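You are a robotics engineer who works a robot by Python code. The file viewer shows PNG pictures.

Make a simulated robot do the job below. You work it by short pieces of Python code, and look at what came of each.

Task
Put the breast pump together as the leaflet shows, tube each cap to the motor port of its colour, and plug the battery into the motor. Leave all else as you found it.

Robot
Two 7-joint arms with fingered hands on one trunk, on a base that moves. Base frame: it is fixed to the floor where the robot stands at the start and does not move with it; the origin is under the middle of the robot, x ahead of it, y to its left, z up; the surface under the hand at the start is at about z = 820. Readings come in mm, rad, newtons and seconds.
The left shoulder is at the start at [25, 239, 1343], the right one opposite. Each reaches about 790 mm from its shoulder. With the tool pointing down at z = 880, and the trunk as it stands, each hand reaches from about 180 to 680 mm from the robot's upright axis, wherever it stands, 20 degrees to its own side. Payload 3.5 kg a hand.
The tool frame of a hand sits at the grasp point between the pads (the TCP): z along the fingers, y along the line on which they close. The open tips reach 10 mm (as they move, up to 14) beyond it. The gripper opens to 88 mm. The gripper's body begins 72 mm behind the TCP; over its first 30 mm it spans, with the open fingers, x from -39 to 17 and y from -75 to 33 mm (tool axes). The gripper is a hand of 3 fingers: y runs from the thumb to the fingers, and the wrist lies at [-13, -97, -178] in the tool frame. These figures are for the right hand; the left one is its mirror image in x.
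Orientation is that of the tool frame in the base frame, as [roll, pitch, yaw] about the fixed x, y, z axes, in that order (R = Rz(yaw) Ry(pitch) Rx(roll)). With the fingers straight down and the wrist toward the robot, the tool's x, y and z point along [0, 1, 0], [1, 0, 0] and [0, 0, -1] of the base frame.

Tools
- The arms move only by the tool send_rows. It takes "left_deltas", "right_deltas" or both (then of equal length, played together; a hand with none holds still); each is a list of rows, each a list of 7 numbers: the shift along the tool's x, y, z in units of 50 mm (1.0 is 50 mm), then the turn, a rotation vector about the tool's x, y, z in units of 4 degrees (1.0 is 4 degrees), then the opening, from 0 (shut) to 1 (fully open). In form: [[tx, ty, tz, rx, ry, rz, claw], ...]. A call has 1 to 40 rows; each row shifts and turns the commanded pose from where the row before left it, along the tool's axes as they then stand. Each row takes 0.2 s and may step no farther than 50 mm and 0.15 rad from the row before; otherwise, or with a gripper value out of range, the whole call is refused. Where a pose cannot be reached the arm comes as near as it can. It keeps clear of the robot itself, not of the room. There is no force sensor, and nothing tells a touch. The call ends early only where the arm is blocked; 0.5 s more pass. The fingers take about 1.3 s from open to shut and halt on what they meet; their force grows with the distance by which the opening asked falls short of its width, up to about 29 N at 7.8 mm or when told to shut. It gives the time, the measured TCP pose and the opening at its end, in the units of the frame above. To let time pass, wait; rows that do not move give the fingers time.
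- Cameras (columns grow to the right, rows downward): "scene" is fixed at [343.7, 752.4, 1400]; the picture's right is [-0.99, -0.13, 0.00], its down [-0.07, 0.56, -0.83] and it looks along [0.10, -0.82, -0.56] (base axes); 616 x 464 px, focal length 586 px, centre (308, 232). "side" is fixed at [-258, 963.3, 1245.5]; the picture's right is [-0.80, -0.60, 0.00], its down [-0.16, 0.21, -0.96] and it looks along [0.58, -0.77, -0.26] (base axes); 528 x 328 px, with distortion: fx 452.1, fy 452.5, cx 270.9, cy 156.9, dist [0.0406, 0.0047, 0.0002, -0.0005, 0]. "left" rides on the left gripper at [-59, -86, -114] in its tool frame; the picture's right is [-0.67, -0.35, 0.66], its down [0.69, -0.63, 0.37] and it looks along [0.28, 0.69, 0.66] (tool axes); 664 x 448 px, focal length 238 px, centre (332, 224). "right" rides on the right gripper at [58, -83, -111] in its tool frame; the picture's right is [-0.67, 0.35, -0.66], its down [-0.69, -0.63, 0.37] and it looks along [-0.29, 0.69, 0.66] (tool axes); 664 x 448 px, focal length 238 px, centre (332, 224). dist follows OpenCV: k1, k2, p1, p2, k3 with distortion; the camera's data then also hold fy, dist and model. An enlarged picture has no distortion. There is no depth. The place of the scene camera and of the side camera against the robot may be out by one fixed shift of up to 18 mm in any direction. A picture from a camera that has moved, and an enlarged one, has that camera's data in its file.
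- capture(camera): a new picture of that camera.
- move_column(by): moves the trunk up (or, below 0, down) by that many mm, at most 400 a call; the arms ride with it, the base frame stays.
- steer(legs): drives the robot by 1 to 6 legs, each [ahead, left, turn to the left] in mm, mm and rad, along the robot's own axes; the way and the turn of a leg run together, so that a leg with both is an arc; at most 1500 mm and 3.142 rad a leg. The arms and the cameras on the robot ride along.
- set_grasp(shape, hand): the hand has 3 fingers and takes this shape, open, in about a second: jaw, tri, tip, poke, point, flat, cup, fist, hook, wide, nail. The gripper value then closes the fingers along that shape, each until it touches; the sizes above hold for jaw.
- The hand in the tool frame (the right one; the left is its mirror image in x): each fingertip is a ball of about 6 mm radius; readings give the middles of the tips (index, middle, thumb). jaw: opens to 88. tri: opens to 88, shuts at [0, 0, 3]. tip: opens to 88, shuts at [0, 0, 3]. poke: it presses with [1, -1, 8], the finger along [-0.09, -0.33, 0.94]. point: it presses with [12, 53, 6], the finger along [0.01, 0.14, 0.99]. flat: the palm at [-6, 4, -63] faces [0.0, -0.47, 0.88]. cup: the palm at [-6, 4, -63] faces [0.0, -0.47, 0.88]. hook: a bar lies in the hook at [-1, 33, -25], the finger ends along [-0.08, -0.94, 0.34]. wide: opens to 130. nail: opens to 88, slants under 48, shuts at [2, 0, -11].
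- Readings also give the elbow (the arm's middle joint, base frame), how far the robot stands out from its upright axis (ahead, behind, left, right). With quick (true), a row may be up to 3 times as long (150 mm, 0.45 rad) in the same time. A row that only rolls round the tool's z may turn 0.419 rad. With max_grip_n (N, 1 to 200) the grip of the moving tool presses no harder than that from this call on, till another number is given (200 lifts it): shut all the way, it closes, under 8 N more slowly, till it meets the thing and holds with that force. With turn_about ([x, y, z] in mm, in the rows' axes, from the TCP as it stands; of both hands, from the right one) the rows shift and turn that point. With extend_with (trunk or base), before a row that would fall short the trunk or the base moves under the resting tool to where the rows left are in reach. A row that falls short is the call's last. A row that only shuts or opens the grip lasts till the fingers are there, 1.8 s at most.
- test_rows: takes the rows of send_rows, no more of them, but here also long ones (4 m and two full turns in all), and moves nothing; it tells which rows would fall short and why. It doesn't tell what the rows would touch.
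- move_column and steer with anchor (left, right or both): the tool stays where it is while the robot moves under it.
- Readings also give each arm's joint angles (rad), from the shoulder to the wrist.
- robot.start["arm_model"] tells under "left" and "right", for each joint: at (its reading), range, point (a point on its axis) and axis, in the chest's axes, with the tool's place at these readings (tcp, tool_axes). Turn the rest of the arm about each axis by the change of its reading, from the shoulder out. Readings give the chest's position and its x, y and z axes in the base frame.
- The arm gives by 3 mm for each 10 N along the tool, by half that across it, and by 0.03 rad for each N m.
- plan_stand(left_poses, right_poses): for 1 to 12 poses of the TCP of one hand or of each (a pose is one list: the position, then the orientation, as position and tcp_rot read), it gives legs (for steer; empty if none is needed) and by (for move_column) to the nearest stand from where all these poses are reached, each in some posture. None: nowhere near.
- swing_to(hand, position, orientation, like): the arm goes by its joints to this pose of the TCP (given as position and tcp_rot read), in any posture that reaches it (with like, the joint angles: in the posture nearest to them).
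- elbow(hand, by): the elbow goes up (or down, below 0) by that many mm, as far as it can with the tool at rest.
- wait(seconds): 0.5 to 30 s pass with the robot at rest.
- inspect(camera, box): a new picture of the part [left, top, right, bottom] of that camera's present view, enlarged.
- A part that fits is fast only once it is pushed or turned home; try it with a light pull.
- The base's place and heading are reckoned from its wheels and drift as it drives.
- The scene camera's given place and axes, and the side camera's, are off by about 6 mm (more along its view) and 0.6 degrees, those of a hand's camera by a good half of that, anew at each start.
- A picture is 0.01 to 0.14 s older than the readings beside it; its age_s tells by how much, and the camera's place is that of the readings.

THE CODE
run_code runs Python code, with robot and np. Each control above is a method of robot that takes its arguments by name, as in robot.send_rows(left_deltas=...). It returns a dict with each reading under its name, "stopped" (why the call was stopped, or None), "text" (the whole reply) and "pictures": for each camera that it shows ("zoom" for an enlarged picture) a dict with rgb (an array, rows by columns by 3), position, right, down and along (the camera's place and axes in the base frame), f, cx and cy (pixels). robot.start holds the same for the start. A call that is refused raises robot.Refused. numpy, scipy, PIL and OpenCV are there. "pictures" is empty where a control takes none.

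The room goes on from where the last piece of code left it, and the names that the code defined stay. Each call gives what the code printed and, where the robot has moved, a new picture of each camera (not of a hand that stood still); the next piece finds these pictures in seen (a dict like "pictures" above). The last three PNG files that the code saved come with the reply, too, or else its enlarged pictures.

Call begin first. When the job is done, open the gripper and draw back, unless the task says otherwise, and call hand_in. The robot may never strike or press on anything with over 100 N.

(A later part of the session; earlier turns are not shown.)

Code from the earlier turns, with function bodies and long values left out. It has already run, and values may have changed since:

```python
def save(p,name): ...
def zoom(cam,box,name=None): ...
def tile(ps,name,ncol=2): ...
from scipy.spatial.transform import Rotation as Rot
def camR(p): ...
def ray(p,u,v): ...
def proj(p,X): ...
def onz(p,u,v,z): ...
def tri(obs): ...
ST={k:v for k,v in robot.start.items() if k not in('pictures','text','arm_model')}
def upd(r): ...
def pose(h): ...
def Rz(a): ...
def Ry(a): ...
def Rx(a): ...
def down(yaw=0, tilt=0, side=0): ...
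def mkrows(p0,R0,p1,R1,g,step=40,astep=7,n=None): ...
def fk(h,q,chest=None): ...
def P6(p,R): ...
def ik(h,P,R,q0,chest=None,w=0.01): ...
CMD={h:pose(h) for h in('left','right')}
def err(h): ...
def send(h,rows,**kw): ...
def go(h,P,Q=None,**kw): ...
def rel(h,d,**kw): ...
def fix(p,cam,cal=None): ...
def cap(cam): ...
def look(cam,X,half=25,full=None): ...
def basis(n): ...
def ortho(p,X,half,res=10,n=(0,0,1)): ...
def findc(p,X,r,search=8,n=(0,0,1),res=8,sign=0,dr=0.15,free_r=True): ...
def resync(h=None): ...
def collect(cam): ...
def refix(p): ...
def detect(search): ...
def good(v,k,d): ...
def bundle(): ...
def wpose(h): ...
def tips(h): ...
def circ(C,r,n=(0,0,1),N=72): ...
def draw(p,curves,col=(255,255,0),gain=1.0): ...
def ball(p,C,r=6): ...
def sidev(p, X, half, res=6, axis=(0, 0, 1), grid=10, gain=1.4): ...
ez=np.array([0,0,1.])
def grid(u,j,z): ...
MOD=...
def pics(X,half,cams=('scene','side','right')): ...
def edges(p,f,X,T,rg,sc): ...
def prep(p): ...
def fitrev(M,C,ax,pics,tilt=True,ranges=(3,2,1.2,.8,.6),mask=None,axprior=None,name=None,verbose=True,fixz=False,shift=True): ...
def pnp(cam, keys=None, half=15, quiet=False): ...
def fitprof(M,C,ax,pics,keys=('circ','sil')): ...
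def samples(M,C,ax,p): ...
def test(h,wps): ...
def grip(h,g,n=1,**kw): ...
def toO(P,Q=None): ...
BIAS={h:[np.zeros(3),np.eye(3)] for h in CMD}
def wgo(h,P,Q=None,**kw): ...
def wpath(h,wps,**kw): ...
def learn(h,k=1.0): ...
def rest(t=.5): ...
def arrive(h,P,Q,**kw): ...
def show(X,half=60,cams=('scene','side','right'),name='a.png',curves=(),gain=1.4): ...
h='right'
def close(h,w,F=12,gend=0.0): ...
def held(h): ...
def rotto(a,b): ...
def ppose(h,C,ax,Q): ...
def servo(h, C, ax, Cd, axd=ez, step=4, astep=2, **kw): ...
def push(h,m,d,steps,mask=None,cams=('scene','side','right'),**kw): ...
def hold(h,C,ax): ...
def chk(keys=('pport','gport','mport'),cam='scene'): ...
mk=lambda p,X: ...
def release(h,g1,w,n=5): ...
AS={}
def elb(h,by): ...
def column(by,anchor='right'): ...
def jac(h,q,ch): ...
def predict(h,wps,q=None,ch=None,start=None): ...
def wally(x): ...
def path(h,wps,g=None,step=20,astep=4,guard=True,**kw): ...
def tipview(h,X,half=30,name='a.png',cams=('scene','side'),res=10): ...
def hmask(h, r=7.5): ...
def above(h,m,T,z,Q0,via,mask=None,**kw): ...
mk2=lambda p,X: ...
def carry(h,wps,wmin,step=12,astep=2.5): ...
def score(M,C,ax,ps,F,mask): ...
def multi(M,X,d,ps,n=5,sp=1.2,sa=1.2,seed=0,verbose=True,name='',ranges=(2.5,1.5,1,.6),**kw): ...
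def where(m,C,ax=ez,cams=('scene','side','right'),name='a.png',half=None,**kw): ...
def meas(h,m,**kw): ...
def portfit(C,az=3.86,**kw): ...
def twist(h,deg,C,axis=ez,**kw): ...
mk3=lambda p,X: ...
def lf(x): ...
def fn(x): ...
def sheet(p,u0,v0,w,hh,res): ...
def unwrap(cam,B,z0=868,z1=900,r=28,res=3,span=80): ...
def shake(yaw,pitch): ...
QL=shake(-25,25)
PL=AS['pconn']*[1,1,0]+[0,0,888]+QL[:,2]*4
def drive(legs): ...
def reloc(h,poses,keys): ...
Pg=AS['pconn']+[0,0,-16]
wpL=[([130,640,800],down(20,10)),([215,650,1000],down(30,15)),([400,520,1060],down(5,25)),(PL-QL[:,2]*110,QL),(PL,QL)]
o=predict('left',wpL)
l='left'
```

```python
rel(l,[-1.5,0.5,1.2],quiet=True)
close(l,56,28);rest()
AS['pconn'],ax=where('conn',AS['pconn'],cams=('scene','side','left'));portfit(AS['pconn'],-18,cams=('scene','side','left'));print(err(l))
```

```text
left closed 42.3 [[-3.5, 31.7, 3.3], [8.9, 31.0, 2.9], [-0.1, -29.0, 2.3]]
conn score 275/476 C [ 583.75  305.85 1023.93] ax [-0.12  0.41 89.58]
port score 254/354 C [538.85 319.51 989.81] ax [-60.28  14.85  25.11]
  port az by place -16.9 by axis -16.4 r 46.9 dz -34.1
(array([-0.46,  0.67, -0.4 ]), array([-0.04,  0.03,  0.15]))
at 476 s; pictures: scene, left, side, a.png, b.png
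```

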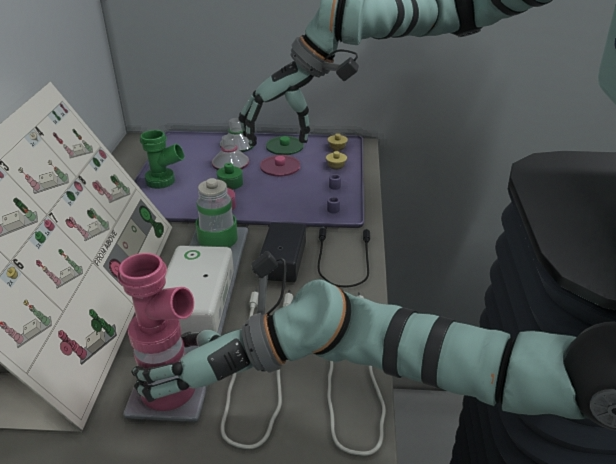

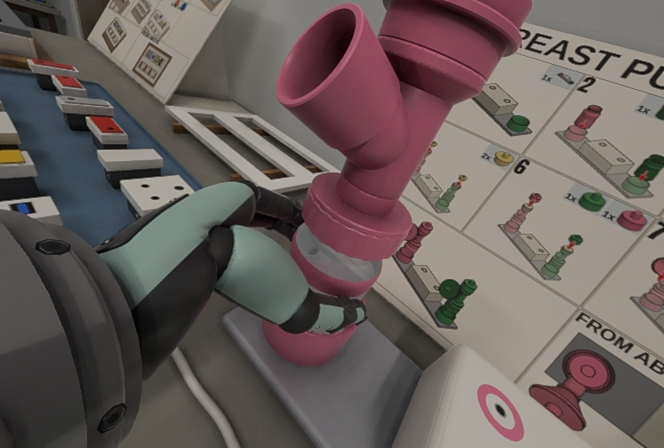

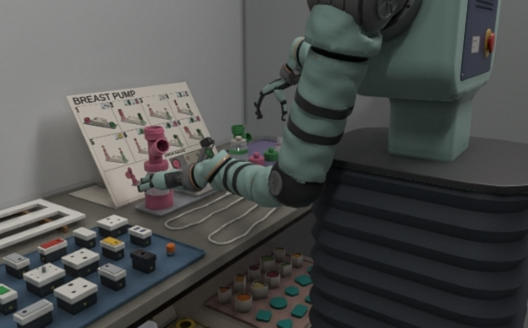

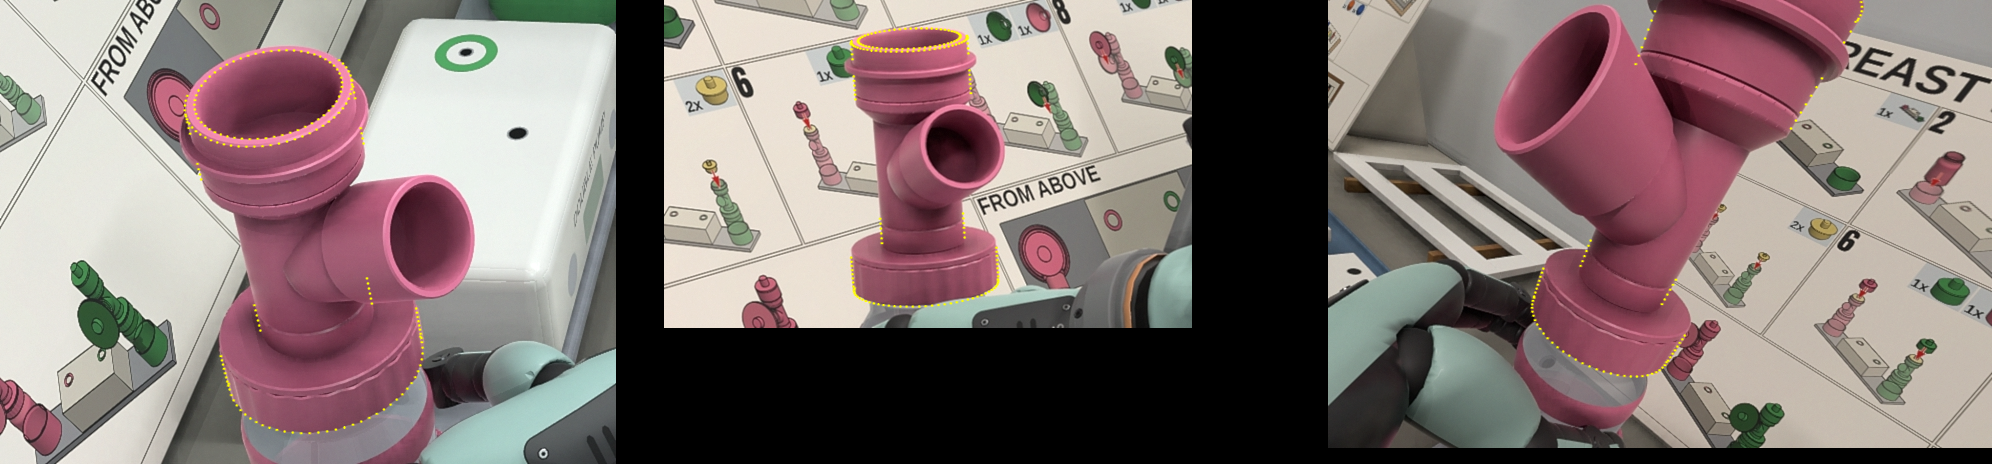

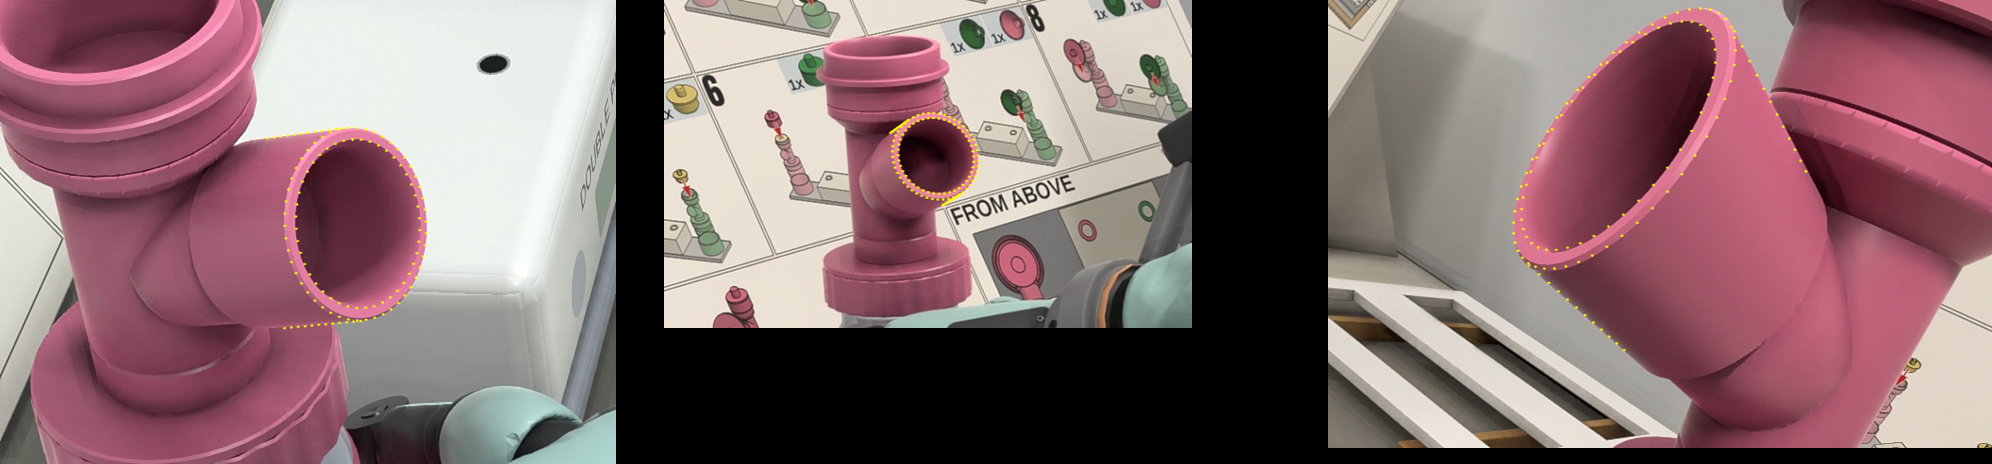

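```python
def portaz(C,az,cams=('scene','side','right','left')):
    # find the port's heading near az by scanning
    ps=[p for p in pics(C+[0,0,-36],68,cams) if p is not None];F=[prep(p) for p in ps];best=[]
    for a in np.arange(az-40,az+75,1.):
        Pm=C+Rz(a)@np.array([-47.05,0,-34.3]);d=Rz(a)@np.array([-np.cos(np.radians(25)),0,np.sin(np.radians(25))])
        def vis(p,X):
            v=p['position']-X;v/=np.linalg.norm(v,axis=1)[:,None];t=np.clip(((C-X)[:,:2]*v[:,:2]).sum(1)/(v[:,:2]**2).sum(1),0,None)
            Y=X+v*t[:,None];return ~((np.hypot(*(Y-C)[:,:2].T)<22)&(Y[:,2]<C[2]+8))
        s,N=score(MOD['port'],Pm,d,ps,F,vis);best.append((s/max(N,150),a))
    s,a=max(best);Pm=C+Rz(a)@np.array([-47.05,0,-34.3]);d=Rz(a)@np.array([-np.cos(np.radians(25)),0,np.sin(np.radians(25))])
    tile([draw(p,[Pm+samples(MOD['port'],Pm,d,p)[0]],gain=1.4) for p in ps],'b.png',2);print('port az',a,'score %.2f'%s,'median %.2f'%np.median([b[0] for b in best]));return a
def stroke(key,y0,y1,az,F=28,dz=-14.5,tilt=0):
    C=AS[key];Q=down(y0,tilt);Pg=C+[0,0,dz]+Q[:,0]*1.3-Q[:,1]*1.0
    arrive(h,Pg+[0,0,24],Q,step=10,astep=5);wgo(h,Pg,Q,step=5,quiet=True);rest()
    close(h,45,F);rest();hold(h,C,ez)
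    n=int(np.ceil(abs(y1-y0)/25))
    for i in range(n):
        rel(h,[0,0,-abs(y1-y0)/n/90],quiet=True);twist(h,(y1-y0)/n,C,astep=3)
    print('turn err',err(h)[1],'left',err(l),'w',ST['right_width'],ST['left_width'])
def unstroke(key,az):
    release(h,.70,42,5);rel(h,[0,0,26],step=5,quiet=True);rest()
    AS[key],ax=where('conn',AS[key]-[0,0,.7],cams=('scene','side','right'));return portaz(AS[key],az)
wpath(h,[([530,120,1085],down(30,0)),([570,270,1085],down(55,0))],g=.7)
stroke('pconn',70,-5,-17);az=unstroke('pconn',-92)
```

```text
right at [ 570.1  270.5 1082.8] err [ 0.03  0.9  -2.2 ] [-0.23  0.23  0.18] w 59.0 elb [349.0, -36.9, 1209.5]
right arrived [ 581.07  304.48 1033.4 ] off [-1.12 -0.87 -0.03] [ 0.03 -0.19  0.25] elb [335.3, 24.5, 1214.3]
right closed 35.5 [[5.0, 26.0, 3.2], [-10.1, 26.2, 2.9], [-0.1, -23.8, 1.7]]
turn err [-0.06 -0.34  0.28] left (array([-0.26,  1.67,  0.3 ]), array([-0.43,  0.09,  0.06])) w 33.1 41.4
right open 62.9
conn score 322/550 C [ 583.34  305.32 1023.01] ax [-0.19  0.2  89.72]
port az -89.0 score 0.38 median 0.09
at 504 s; pictures: scene, right, side, a.png, b.png
```

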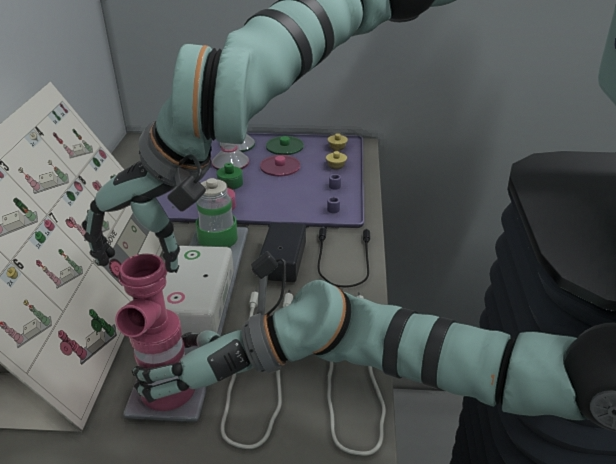

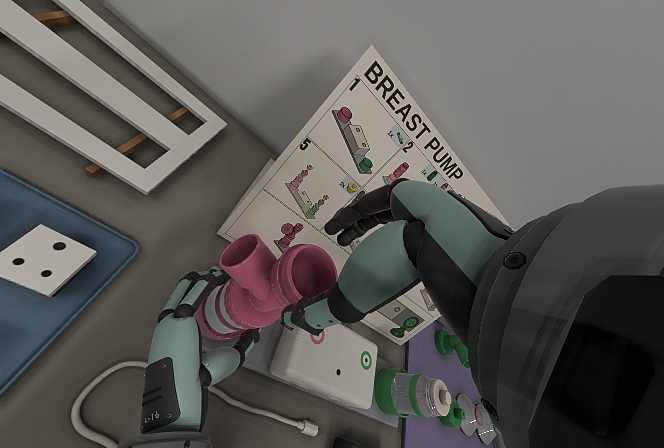

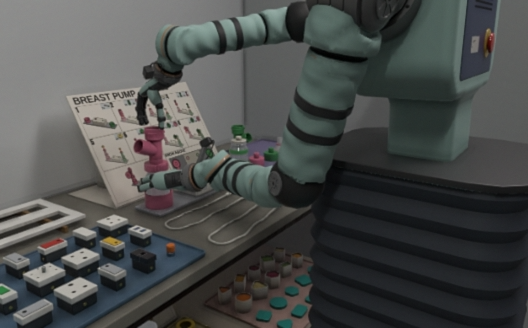

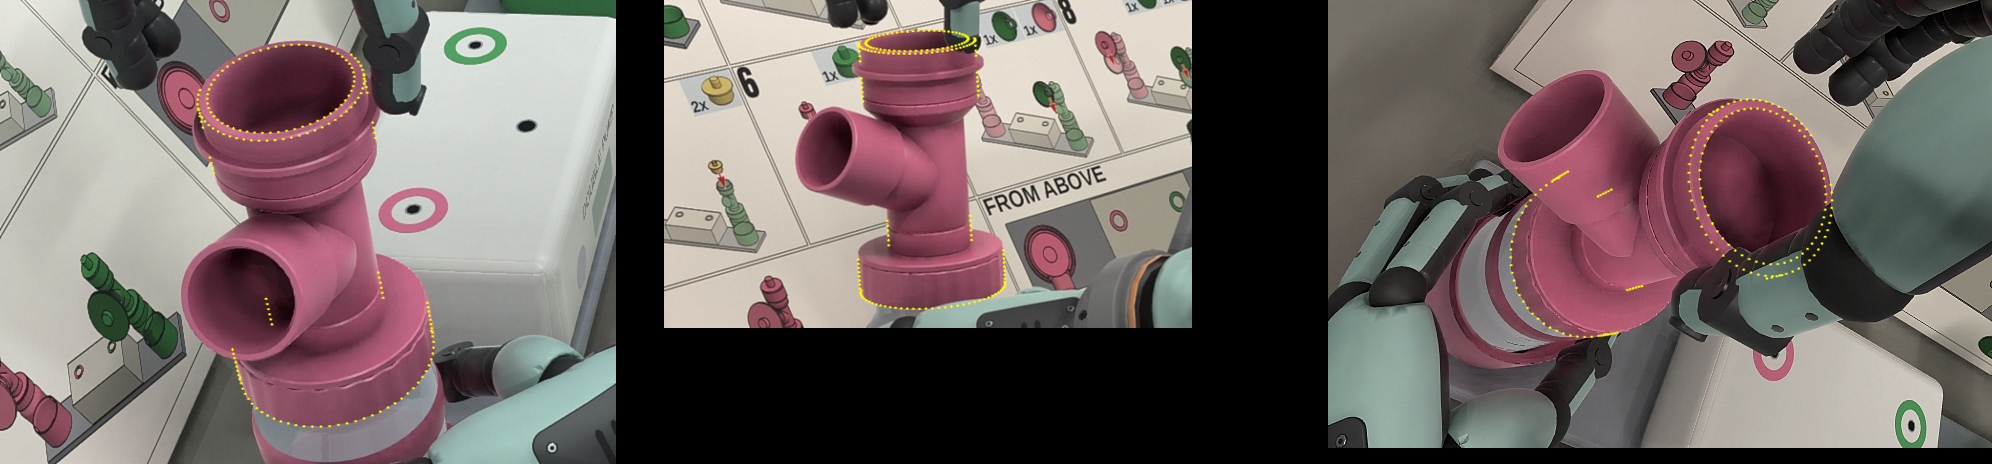

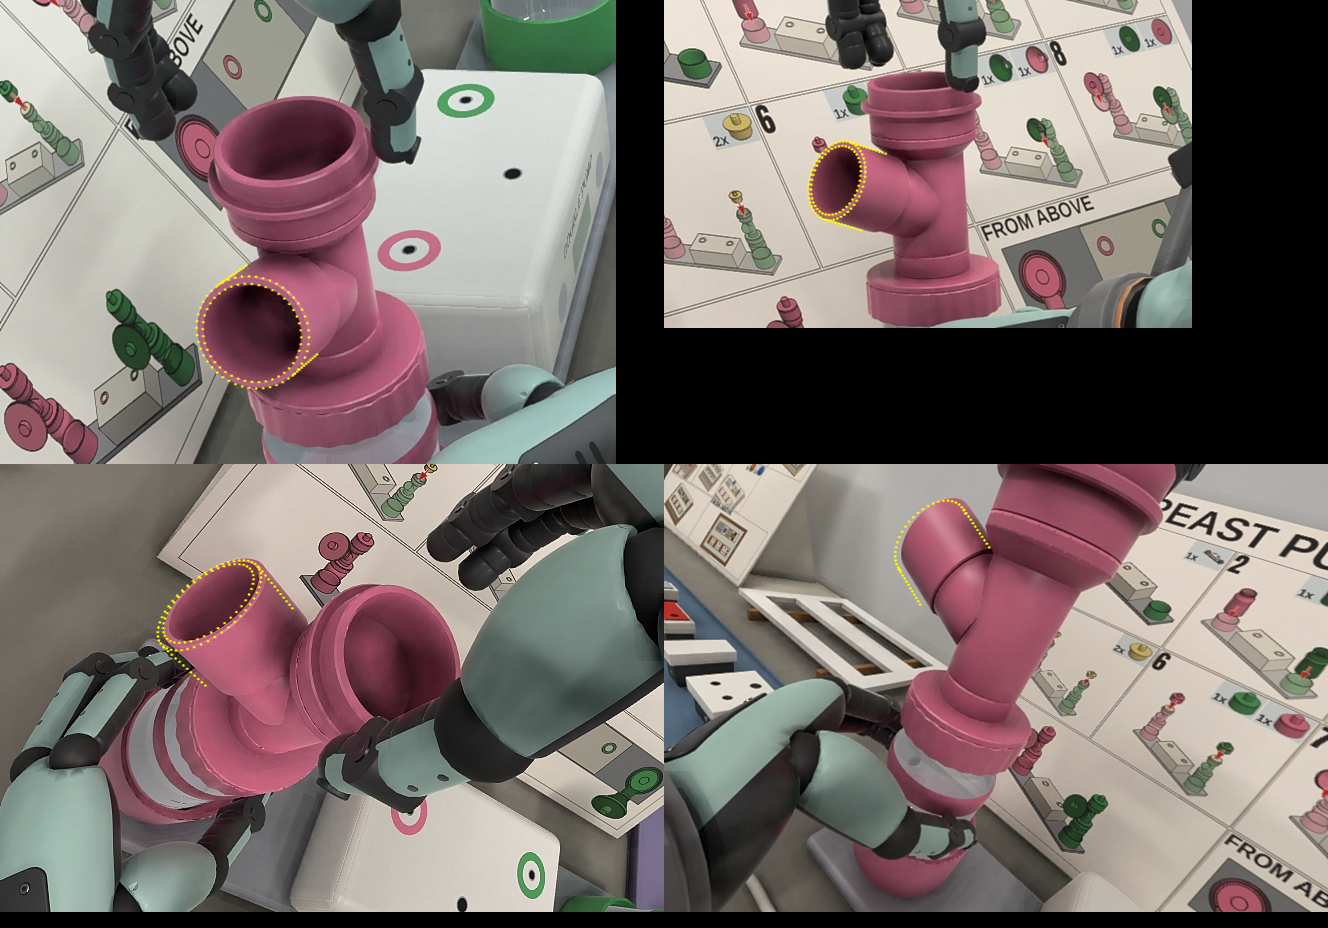

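```python
stroke('pconn',41,-20,az);az=unstroke('pconn',az-61)
if az<-146:
    stroke('pconn',75,-10,az,dz=-13.5);az=unstroke('pconn',az-85)
```

```text
right arrived [ 581.77  306.08 1032.3 ] off [ 0.04  0.43 -0.21] [0.07 0.01 0.09] elb [356.5, -3.5, 1261.0]
right closed 33.3 [[5.9, 24.5, 2.8], [-9.6, 25.5, 3.3], [-0.3, -23.3, 2.7]]
turn err [-0.01 -0.28  1.72] left (array([-0.26,  1.67,  0.5 ]), array([-0.26,  0.01,  0.07])) w 32.2 40.8
right open 60.2
conn score 357/553 C [ 583.53  308.76 1022.84] ax [-0.12  1.41 88.59]
port az -146.0 score 0.32 median 0.11
at 527 s; pictures: scene, right, side, a.png, b.png
```

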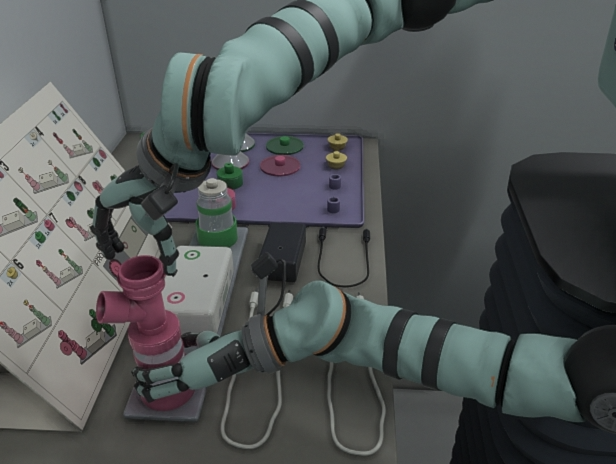

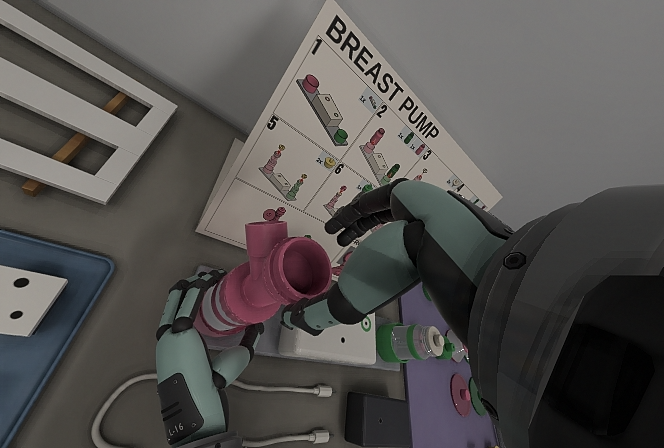

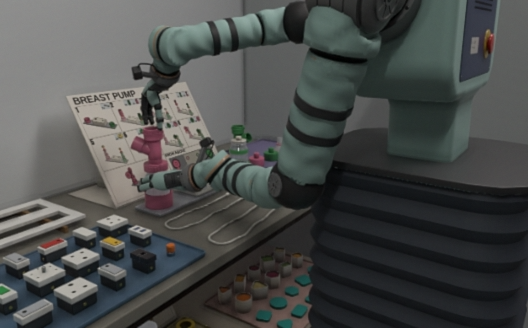

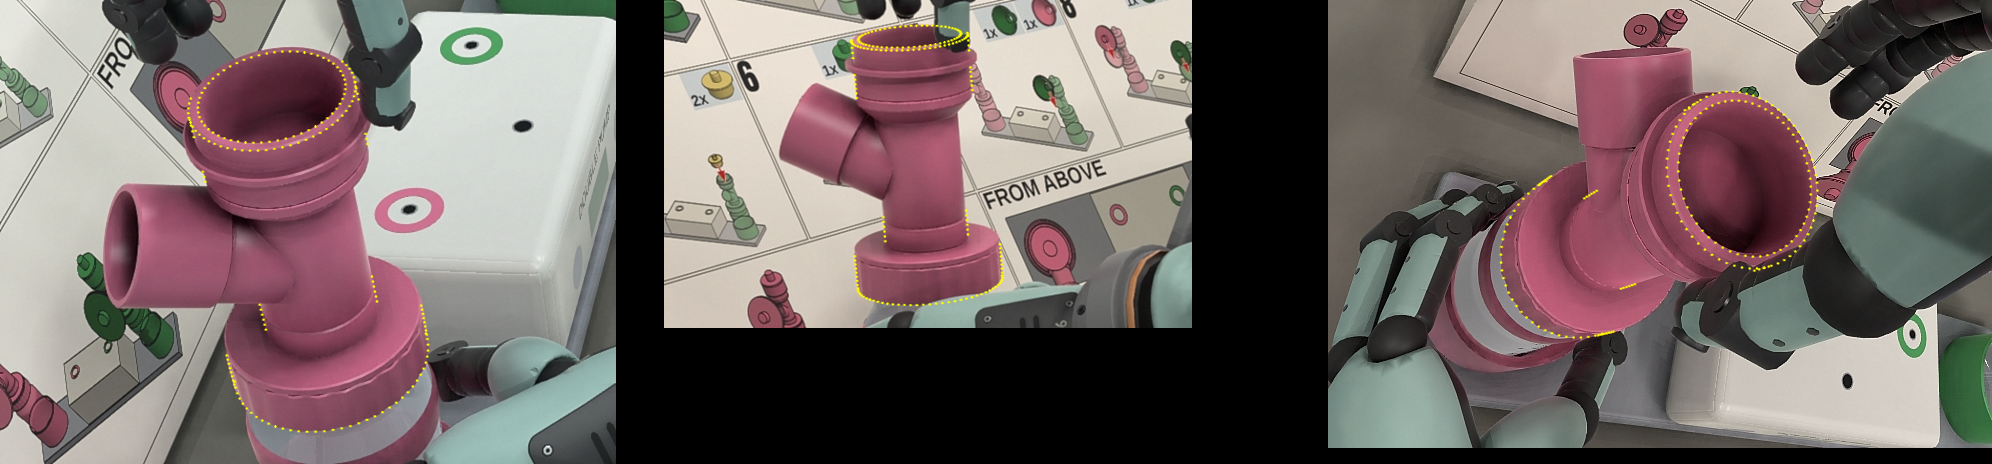

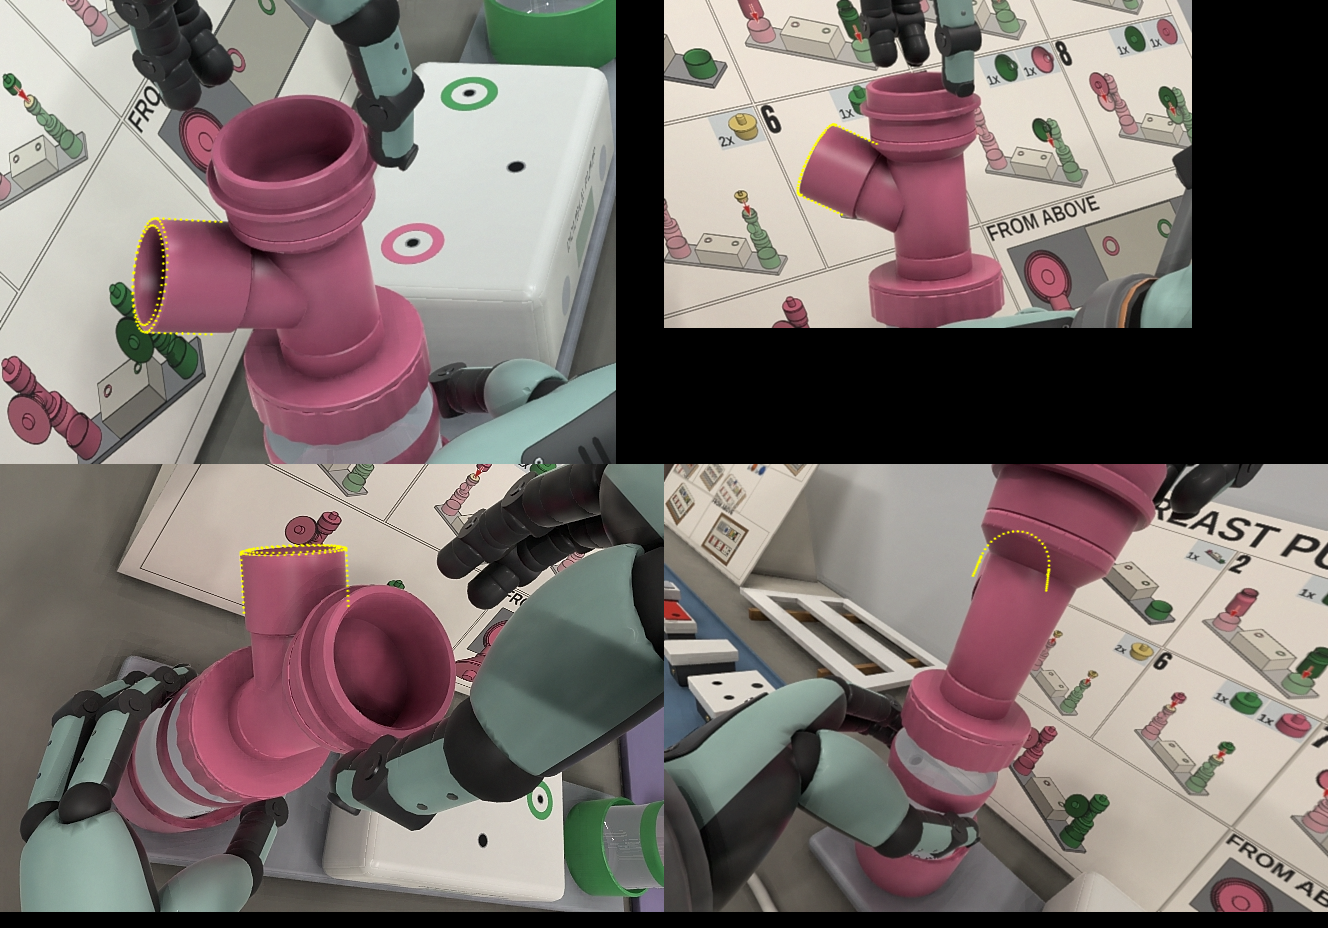

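```python
def stroke(key,y0,y1,T,F=28,dz=-14.5,tilt=0):
    C=AS[key].copy();Q=down(y0,tilt);Pg=C+[0,0,dz]+Q[:,0]*1.3-Q[:,1]*1.0
    arrive(h,Pg+[0,0,24],Q,step=10,astep=5);wgo(h,Pg,Q,step=5,quiet=True);rest()
    close(h,45,F);rest();hold(h,C,ez)
    C,ax=meas(h,'conn',mask=hmask(h),n=3);servo(h,C,ax,[T[0],T[1],C[2]-.3]);C[:2]=T[:2]
    n=int(np.ceil(abs(y1-y0)/22))
    for i in range(n):
        rel(h,[0,0,-abs(y1-y0)/n/90],quiet=True);twist(h,(y1-y0)/n,C,astep=3)
        e=err(h)[1];print('  turn err',e,'left',err(l)[1])
        if e[2]>2.5: break
    AS[key]=C;print('w',ST['right_width'],ST['left_width'])
wgo(h,AS['pconn']+[0,0,15],down(30,0),step=10,astep=5)
elb(h,-60)
Tp=np.array([583.2,304.3,0])
print(test(h,[(AS['pconn']+[0,0,10],down(78,0)),(AS['pconn']-[0,0,14],down(78,0))]))
stroke('pconn',78,-5,Tp,dz=-13.5);az=unstroke('pconn',az-83)
```

```text
right at [ 581.   307.9 1038.1] err [-3.07  0.75  0.51] [ 0.43 -0.18  1.68] w 60.2 elb [356.3, 1.1, 1262.3]
elbow [337.1, 8.2, 1212.0] [1.272, 0.066, -0.953, 0.96, 1.073, -1.278, 0.93] (array([-3.27,  0.75,  0.41]), array([0.18, 0.01, 1.68]))
right hand would fall short: row 7 (row 7: the arm is stretched; short by 12.0 mm and 0.0 rad; the last pose is in reach with the trunk moved by -150.0 mm; with extend_with the robot looks for a place from which the rows are in reach)
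right arrived [ 582.67  306.18 1032.4 ] off [ 0.62 -1.87 -0.94] [-0.13  0.09  0.1 ] elb [337.1, 44.4, 1239.9]
right closed 33.1 [[4.5, 25.6, 3.2], [-9.5, 26.9, 4.0], [0.2, -23.1, 2.7]]
conn score 249/368 C [ 584.69  308.22 1022.9 ] ax [ 0.36  1.2  88.75]
  turn err [0.43 0.05 1.92] left [-0.21 -0.01  0.06]
  turn err [ 0.45 -0.15  1.87] left [-0.21 -0.01  0.06]
  turn err [ 0.2  -0.34  2.05] left [-0.13 -0.05  0.1 ]
  turn err [ 0.19 -0.29  2.11] left [-0.13 -0.05  0.1 ]
w 33.3 40.8
right open 63.7
conn score 209/547 C [ 581.45  307.21 1022.33] ax [-0.24  0.13 89.73]
port az -225.0 score 0.18 median 0.08
at 556 s; pictures: scene, right, side, a.png, b.png
```

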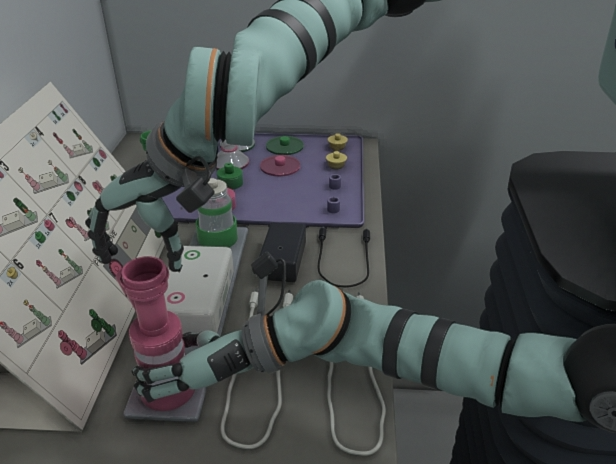

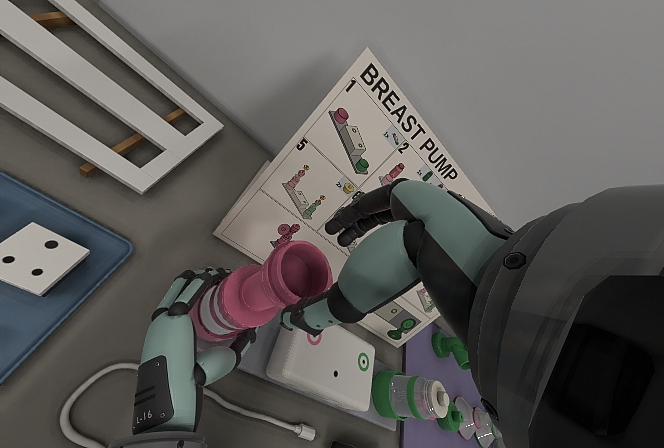

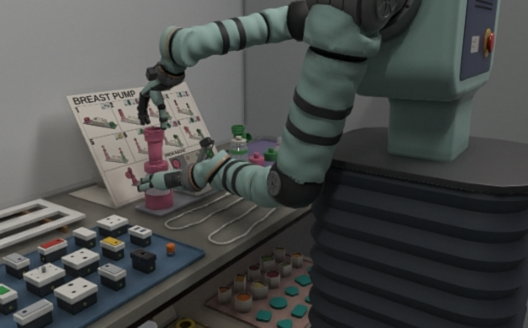

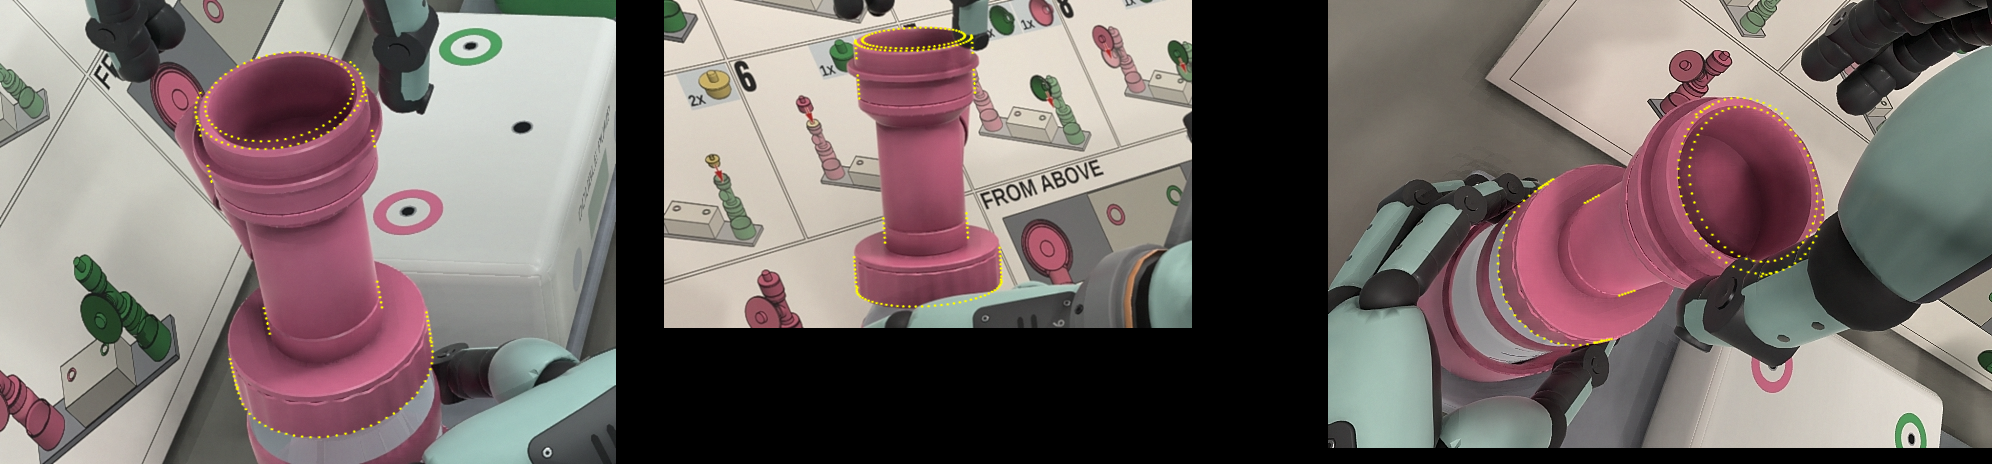

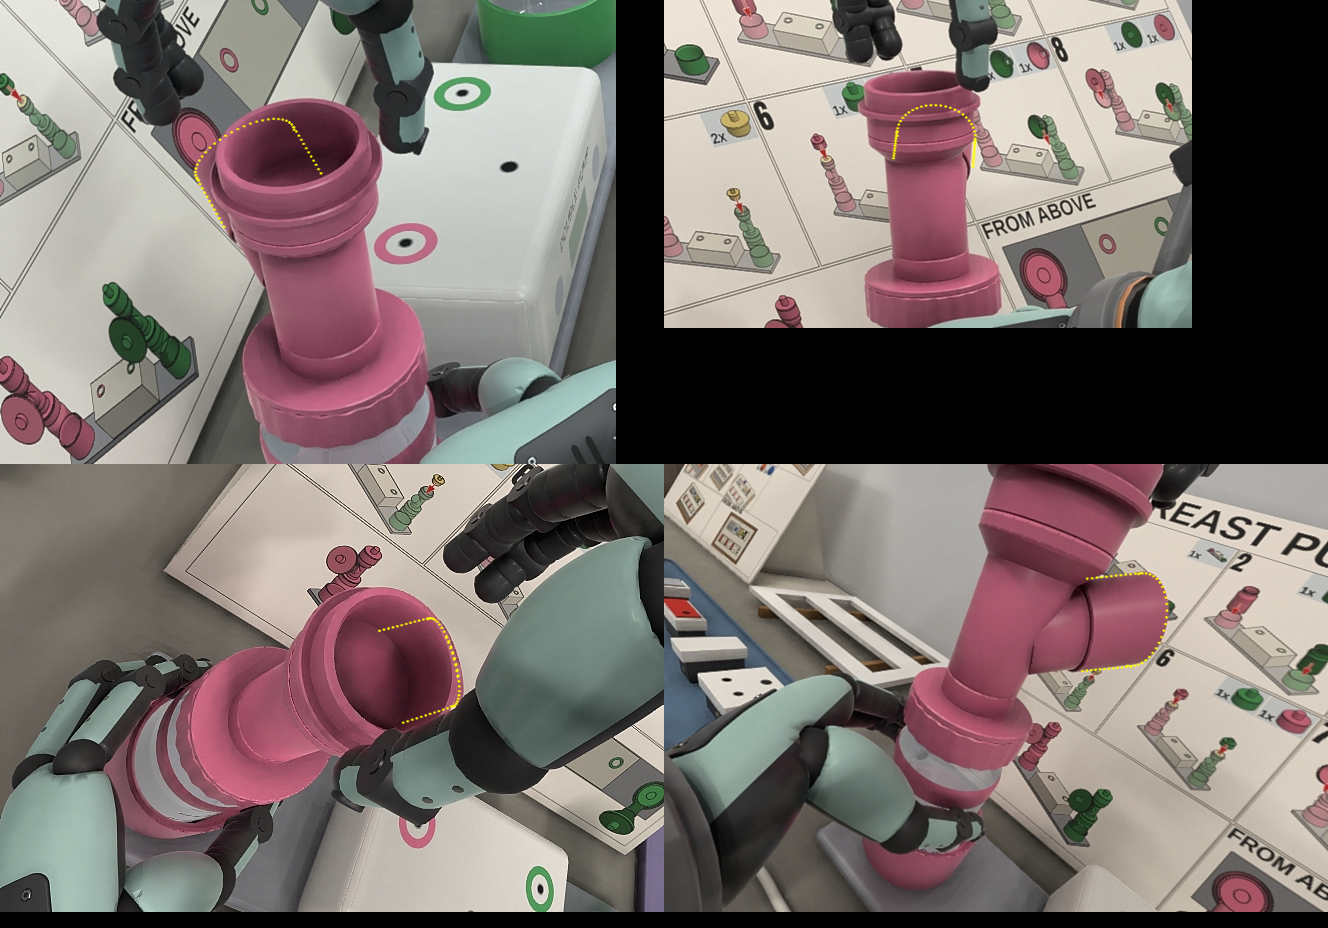

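```python
AS['pconn'],ax=where('conn',[582.5,305,1021.6],n=8,cams=('scene','side','right','left'))
def rerr(h):
    p,R=pose(h);return np.degrees(Rot.from_matrix(R@(BIAS[h][1]@CMD[h][1]).T).as_rotvec())
def regrip(key,y0,T,F=28,dz=-14.5,tilt=0):
    C=AS[key].copy();Q=down(y0,tilt);Pg=C+[0,0,dz]+Q[:,0]*1.3-Q[:,1]*1.0
    arrive(h,Pg+[0,0,24],Q,step=10,astep=5);wgo(h,Pg,Q,step=5,quiet=True);rest()
    close(h,45,F);rest();hold(h,C,ez)
    C,ax=meas(h,'conn',mask=hmask(h),n=4);servo(h,C,ax,[T[0],T[1],C[2]-.3]);C[:2]=T[:2];AS[key]=C
def turn(key,deg,az):
    rel(h,[0,0,-abs(deg)/90],quiet=True);twist(h,deg,AS[key],astep=2.5)
    C,ax=meas(h,'conn',mask=hmask(h),n=3);print('  turn err',rerr(h),'left',rerr(l),'w',ST['right_width'],ST['left_width']);return portaz(C,az+deg)
regrip('pconn',70,Tp)
az=-228
for i in range(3):
    a0=az;az=turn('pconn',-22,az)
    if az-a0>-12: break
```

```text
conn score 241/663 C [ 581.32  306.39 1021.9 ] ax [-0.57 -0.1  89.42]
right arrived [ 579.87  305.39 1031.1 ] off [ 0.12 -0.51 -0.3 ] [ 0.13  0.08 -0.09] elb [350.1, 9.8, 1239.8]
right closed 33.6 [[6.1, 26.7, 3.1], [-10.0, 23.6, 3.0], [0.1, -23.6, 1.6]]
conn score 262/401 C [ 578.5   307.96 1022.32] ax [-1.81  1.04 87.91]
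conn score 276/404 C [ 582.91  304.96 1022.23] ax [ 0.03  0.09 89.91]
  turn err [ 0.14 -0.45  0.4 ] left [-0.12  0.01 -0.06] w 33.5 40.4
port az -247.0 score 0.23 median 0.09
conn score 276/410 C [ 582.98  304.56 1022.24] ax [ 0.05 -0.12 89.87]
  turn err [ 0.24 -0.44  0.4 ] left [-0.17 -0.1  -0.06] w 32.7 40.4
port az -268.0 score 0.18 median 0.08
conn score 258/410 C [ 582.22  306.59 1021.6 ] ax [-0.21  0.75 89.22]
  turn err [ 0.01 -0.47  0.46] left [-0.12  0.01 -0.06] w 32.8 40.3
port az -287.0 score 0.22 median 0.10
at 578 s; pictures: scene, right, side, a.png, b.png
```

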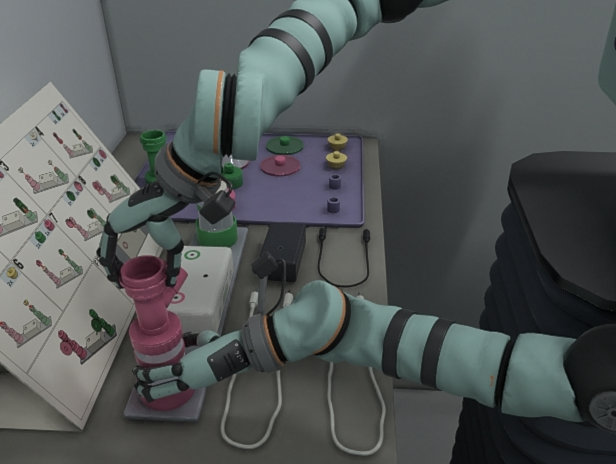

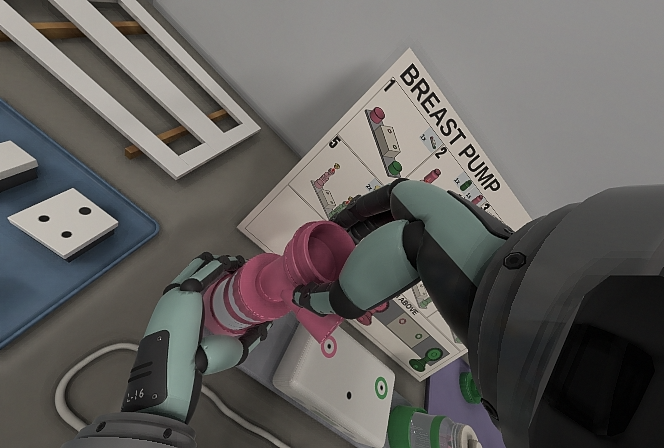

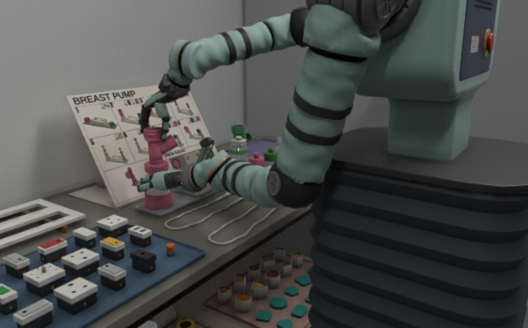

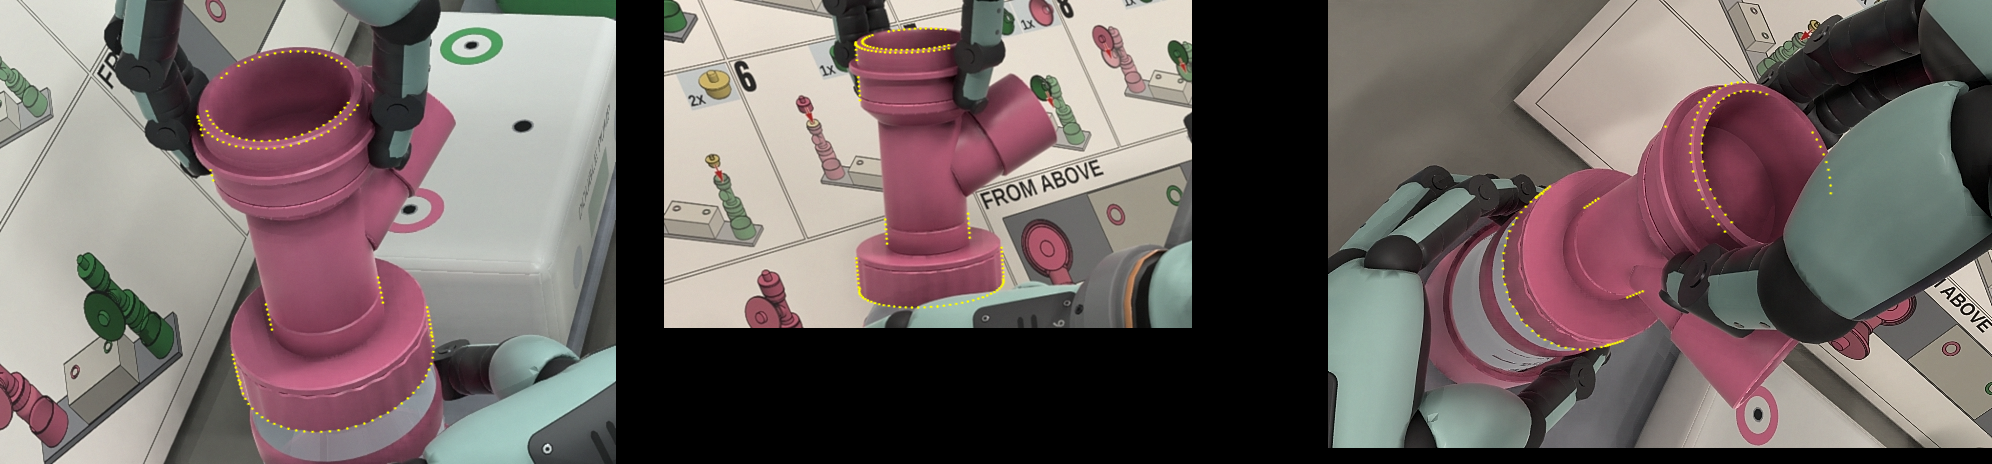

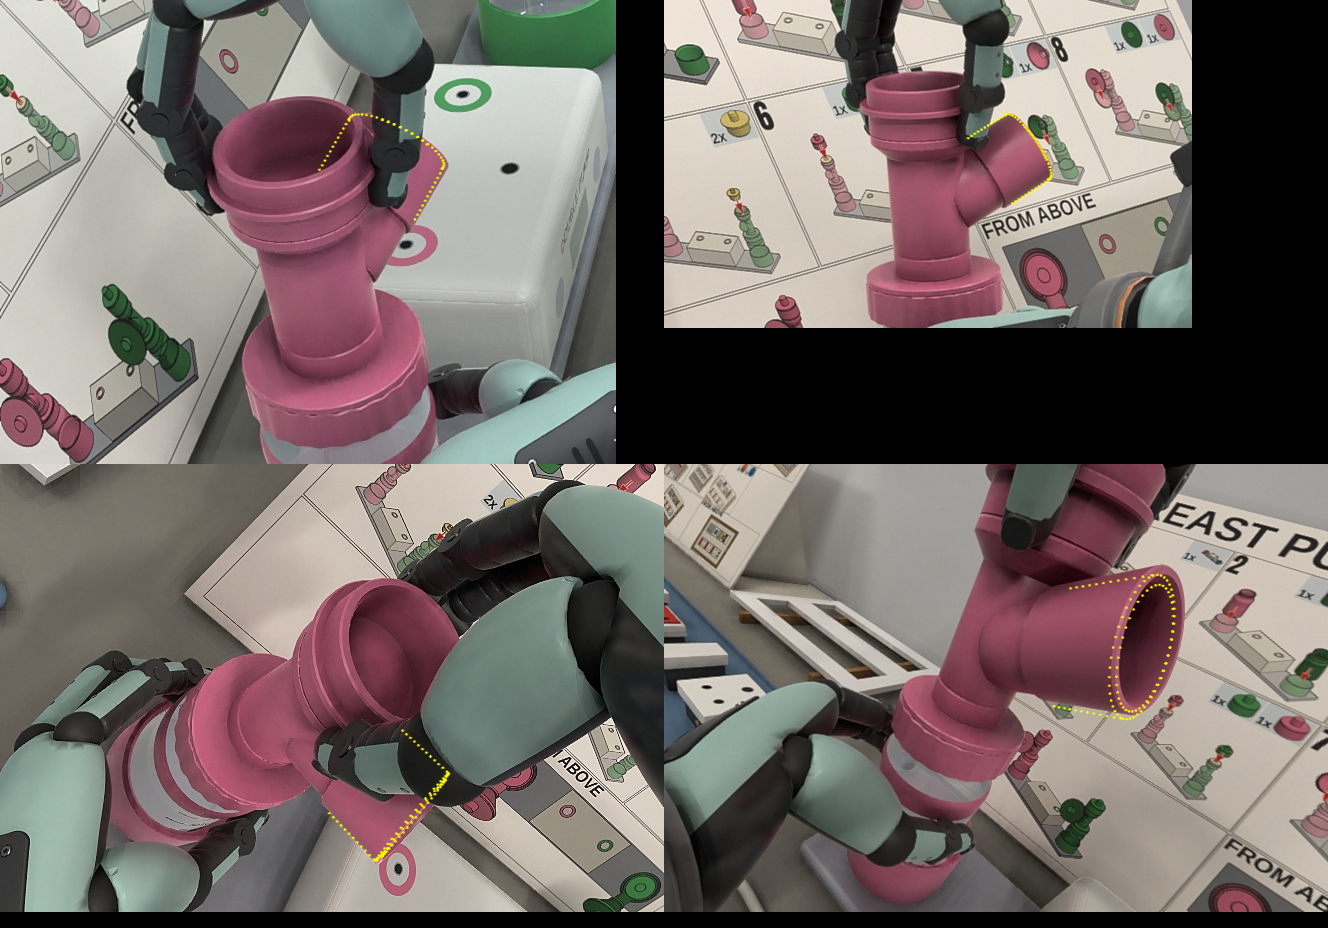

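```python
def ungrip(key,az):
    release(h,.70,42,5);rel(h,[0,0,26],step=5,quiet=True);rest()
    AS[key],ax=where('conn',AS[key]-[0,0,.5],cams=('scene','side','right'),n=6);return portaz(AS[key],az)
az=ungrip('pconn',az)
ims=[unwrap('right',AS['pconn'],865,905)]
B,_=where('bot',[583.2,304.3,929.5],mask=mk3,name='c.png',cams=('scene','left','right'))
regrip('pconn',37,Tp)
for i in range(3):
    a0=az;az=turn('pconn',-15,az)
    if az-a0>-8: break
ims+=[unwrap('right',AS['pconn'],865,905)];tile(ims,'c.png')
```

```text
right open 62.3
conn score 195/556 C [ 579.52  306.99 1021.64] ax [-0.81  0.06 89.19]
port az -290.0 score 0.22 median 0.10
bot score 110/339 C [583.69 304.21 929.27] ax [ 3.04 -2.44 86.1 ]
right arrived [ 578.17  306.89 1032.  ] off [ 0.24 -0.54  0.86] [-0.08 -0.18 -0.04] elb [356.1, -2.2, 1261.8]
right closed 33.5 [[5.2, 25.4, 3.7], [-10.1, 24.2, 3.8], [0.2, -24.1, 2.4]]
conn score 160/377 C [ 579.88  308.22 1021.81] ax [-0.88  0.41 89.03]
conn score 172/387 C [ 583.61  303.44 1022.08] ax [ 0.52 -1.21 88.69]
  turn err [ 0.15 -0.22 -0.11] left [-0.23 -0.   -0.04] w 33.6 40.1
port az -306.0 score 0.20 median 0.09
conn score 242/395 C [ 583.2   306.37 1022.  ] ax [ 0.35  0.67 89.24]
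  turn err [ 0.26 -0.38 -0.01] left [-0.26  0.01  0.02] w 33.6 40.1
port az -317.0 score 0.30 median 0.10
conn score 218/380 C [ 584.49  306.86 1021.84] ax [ 0.73  0.8  88.92]
  turn err [-0.16 -0.14  0.04] left [-0.39  0.13  0.12] w 33.3 40.0
port az -331.0 score 0.35 median 0.11
at 601 s; pictures: scene, right, side, a.png, b.png, c.png
```

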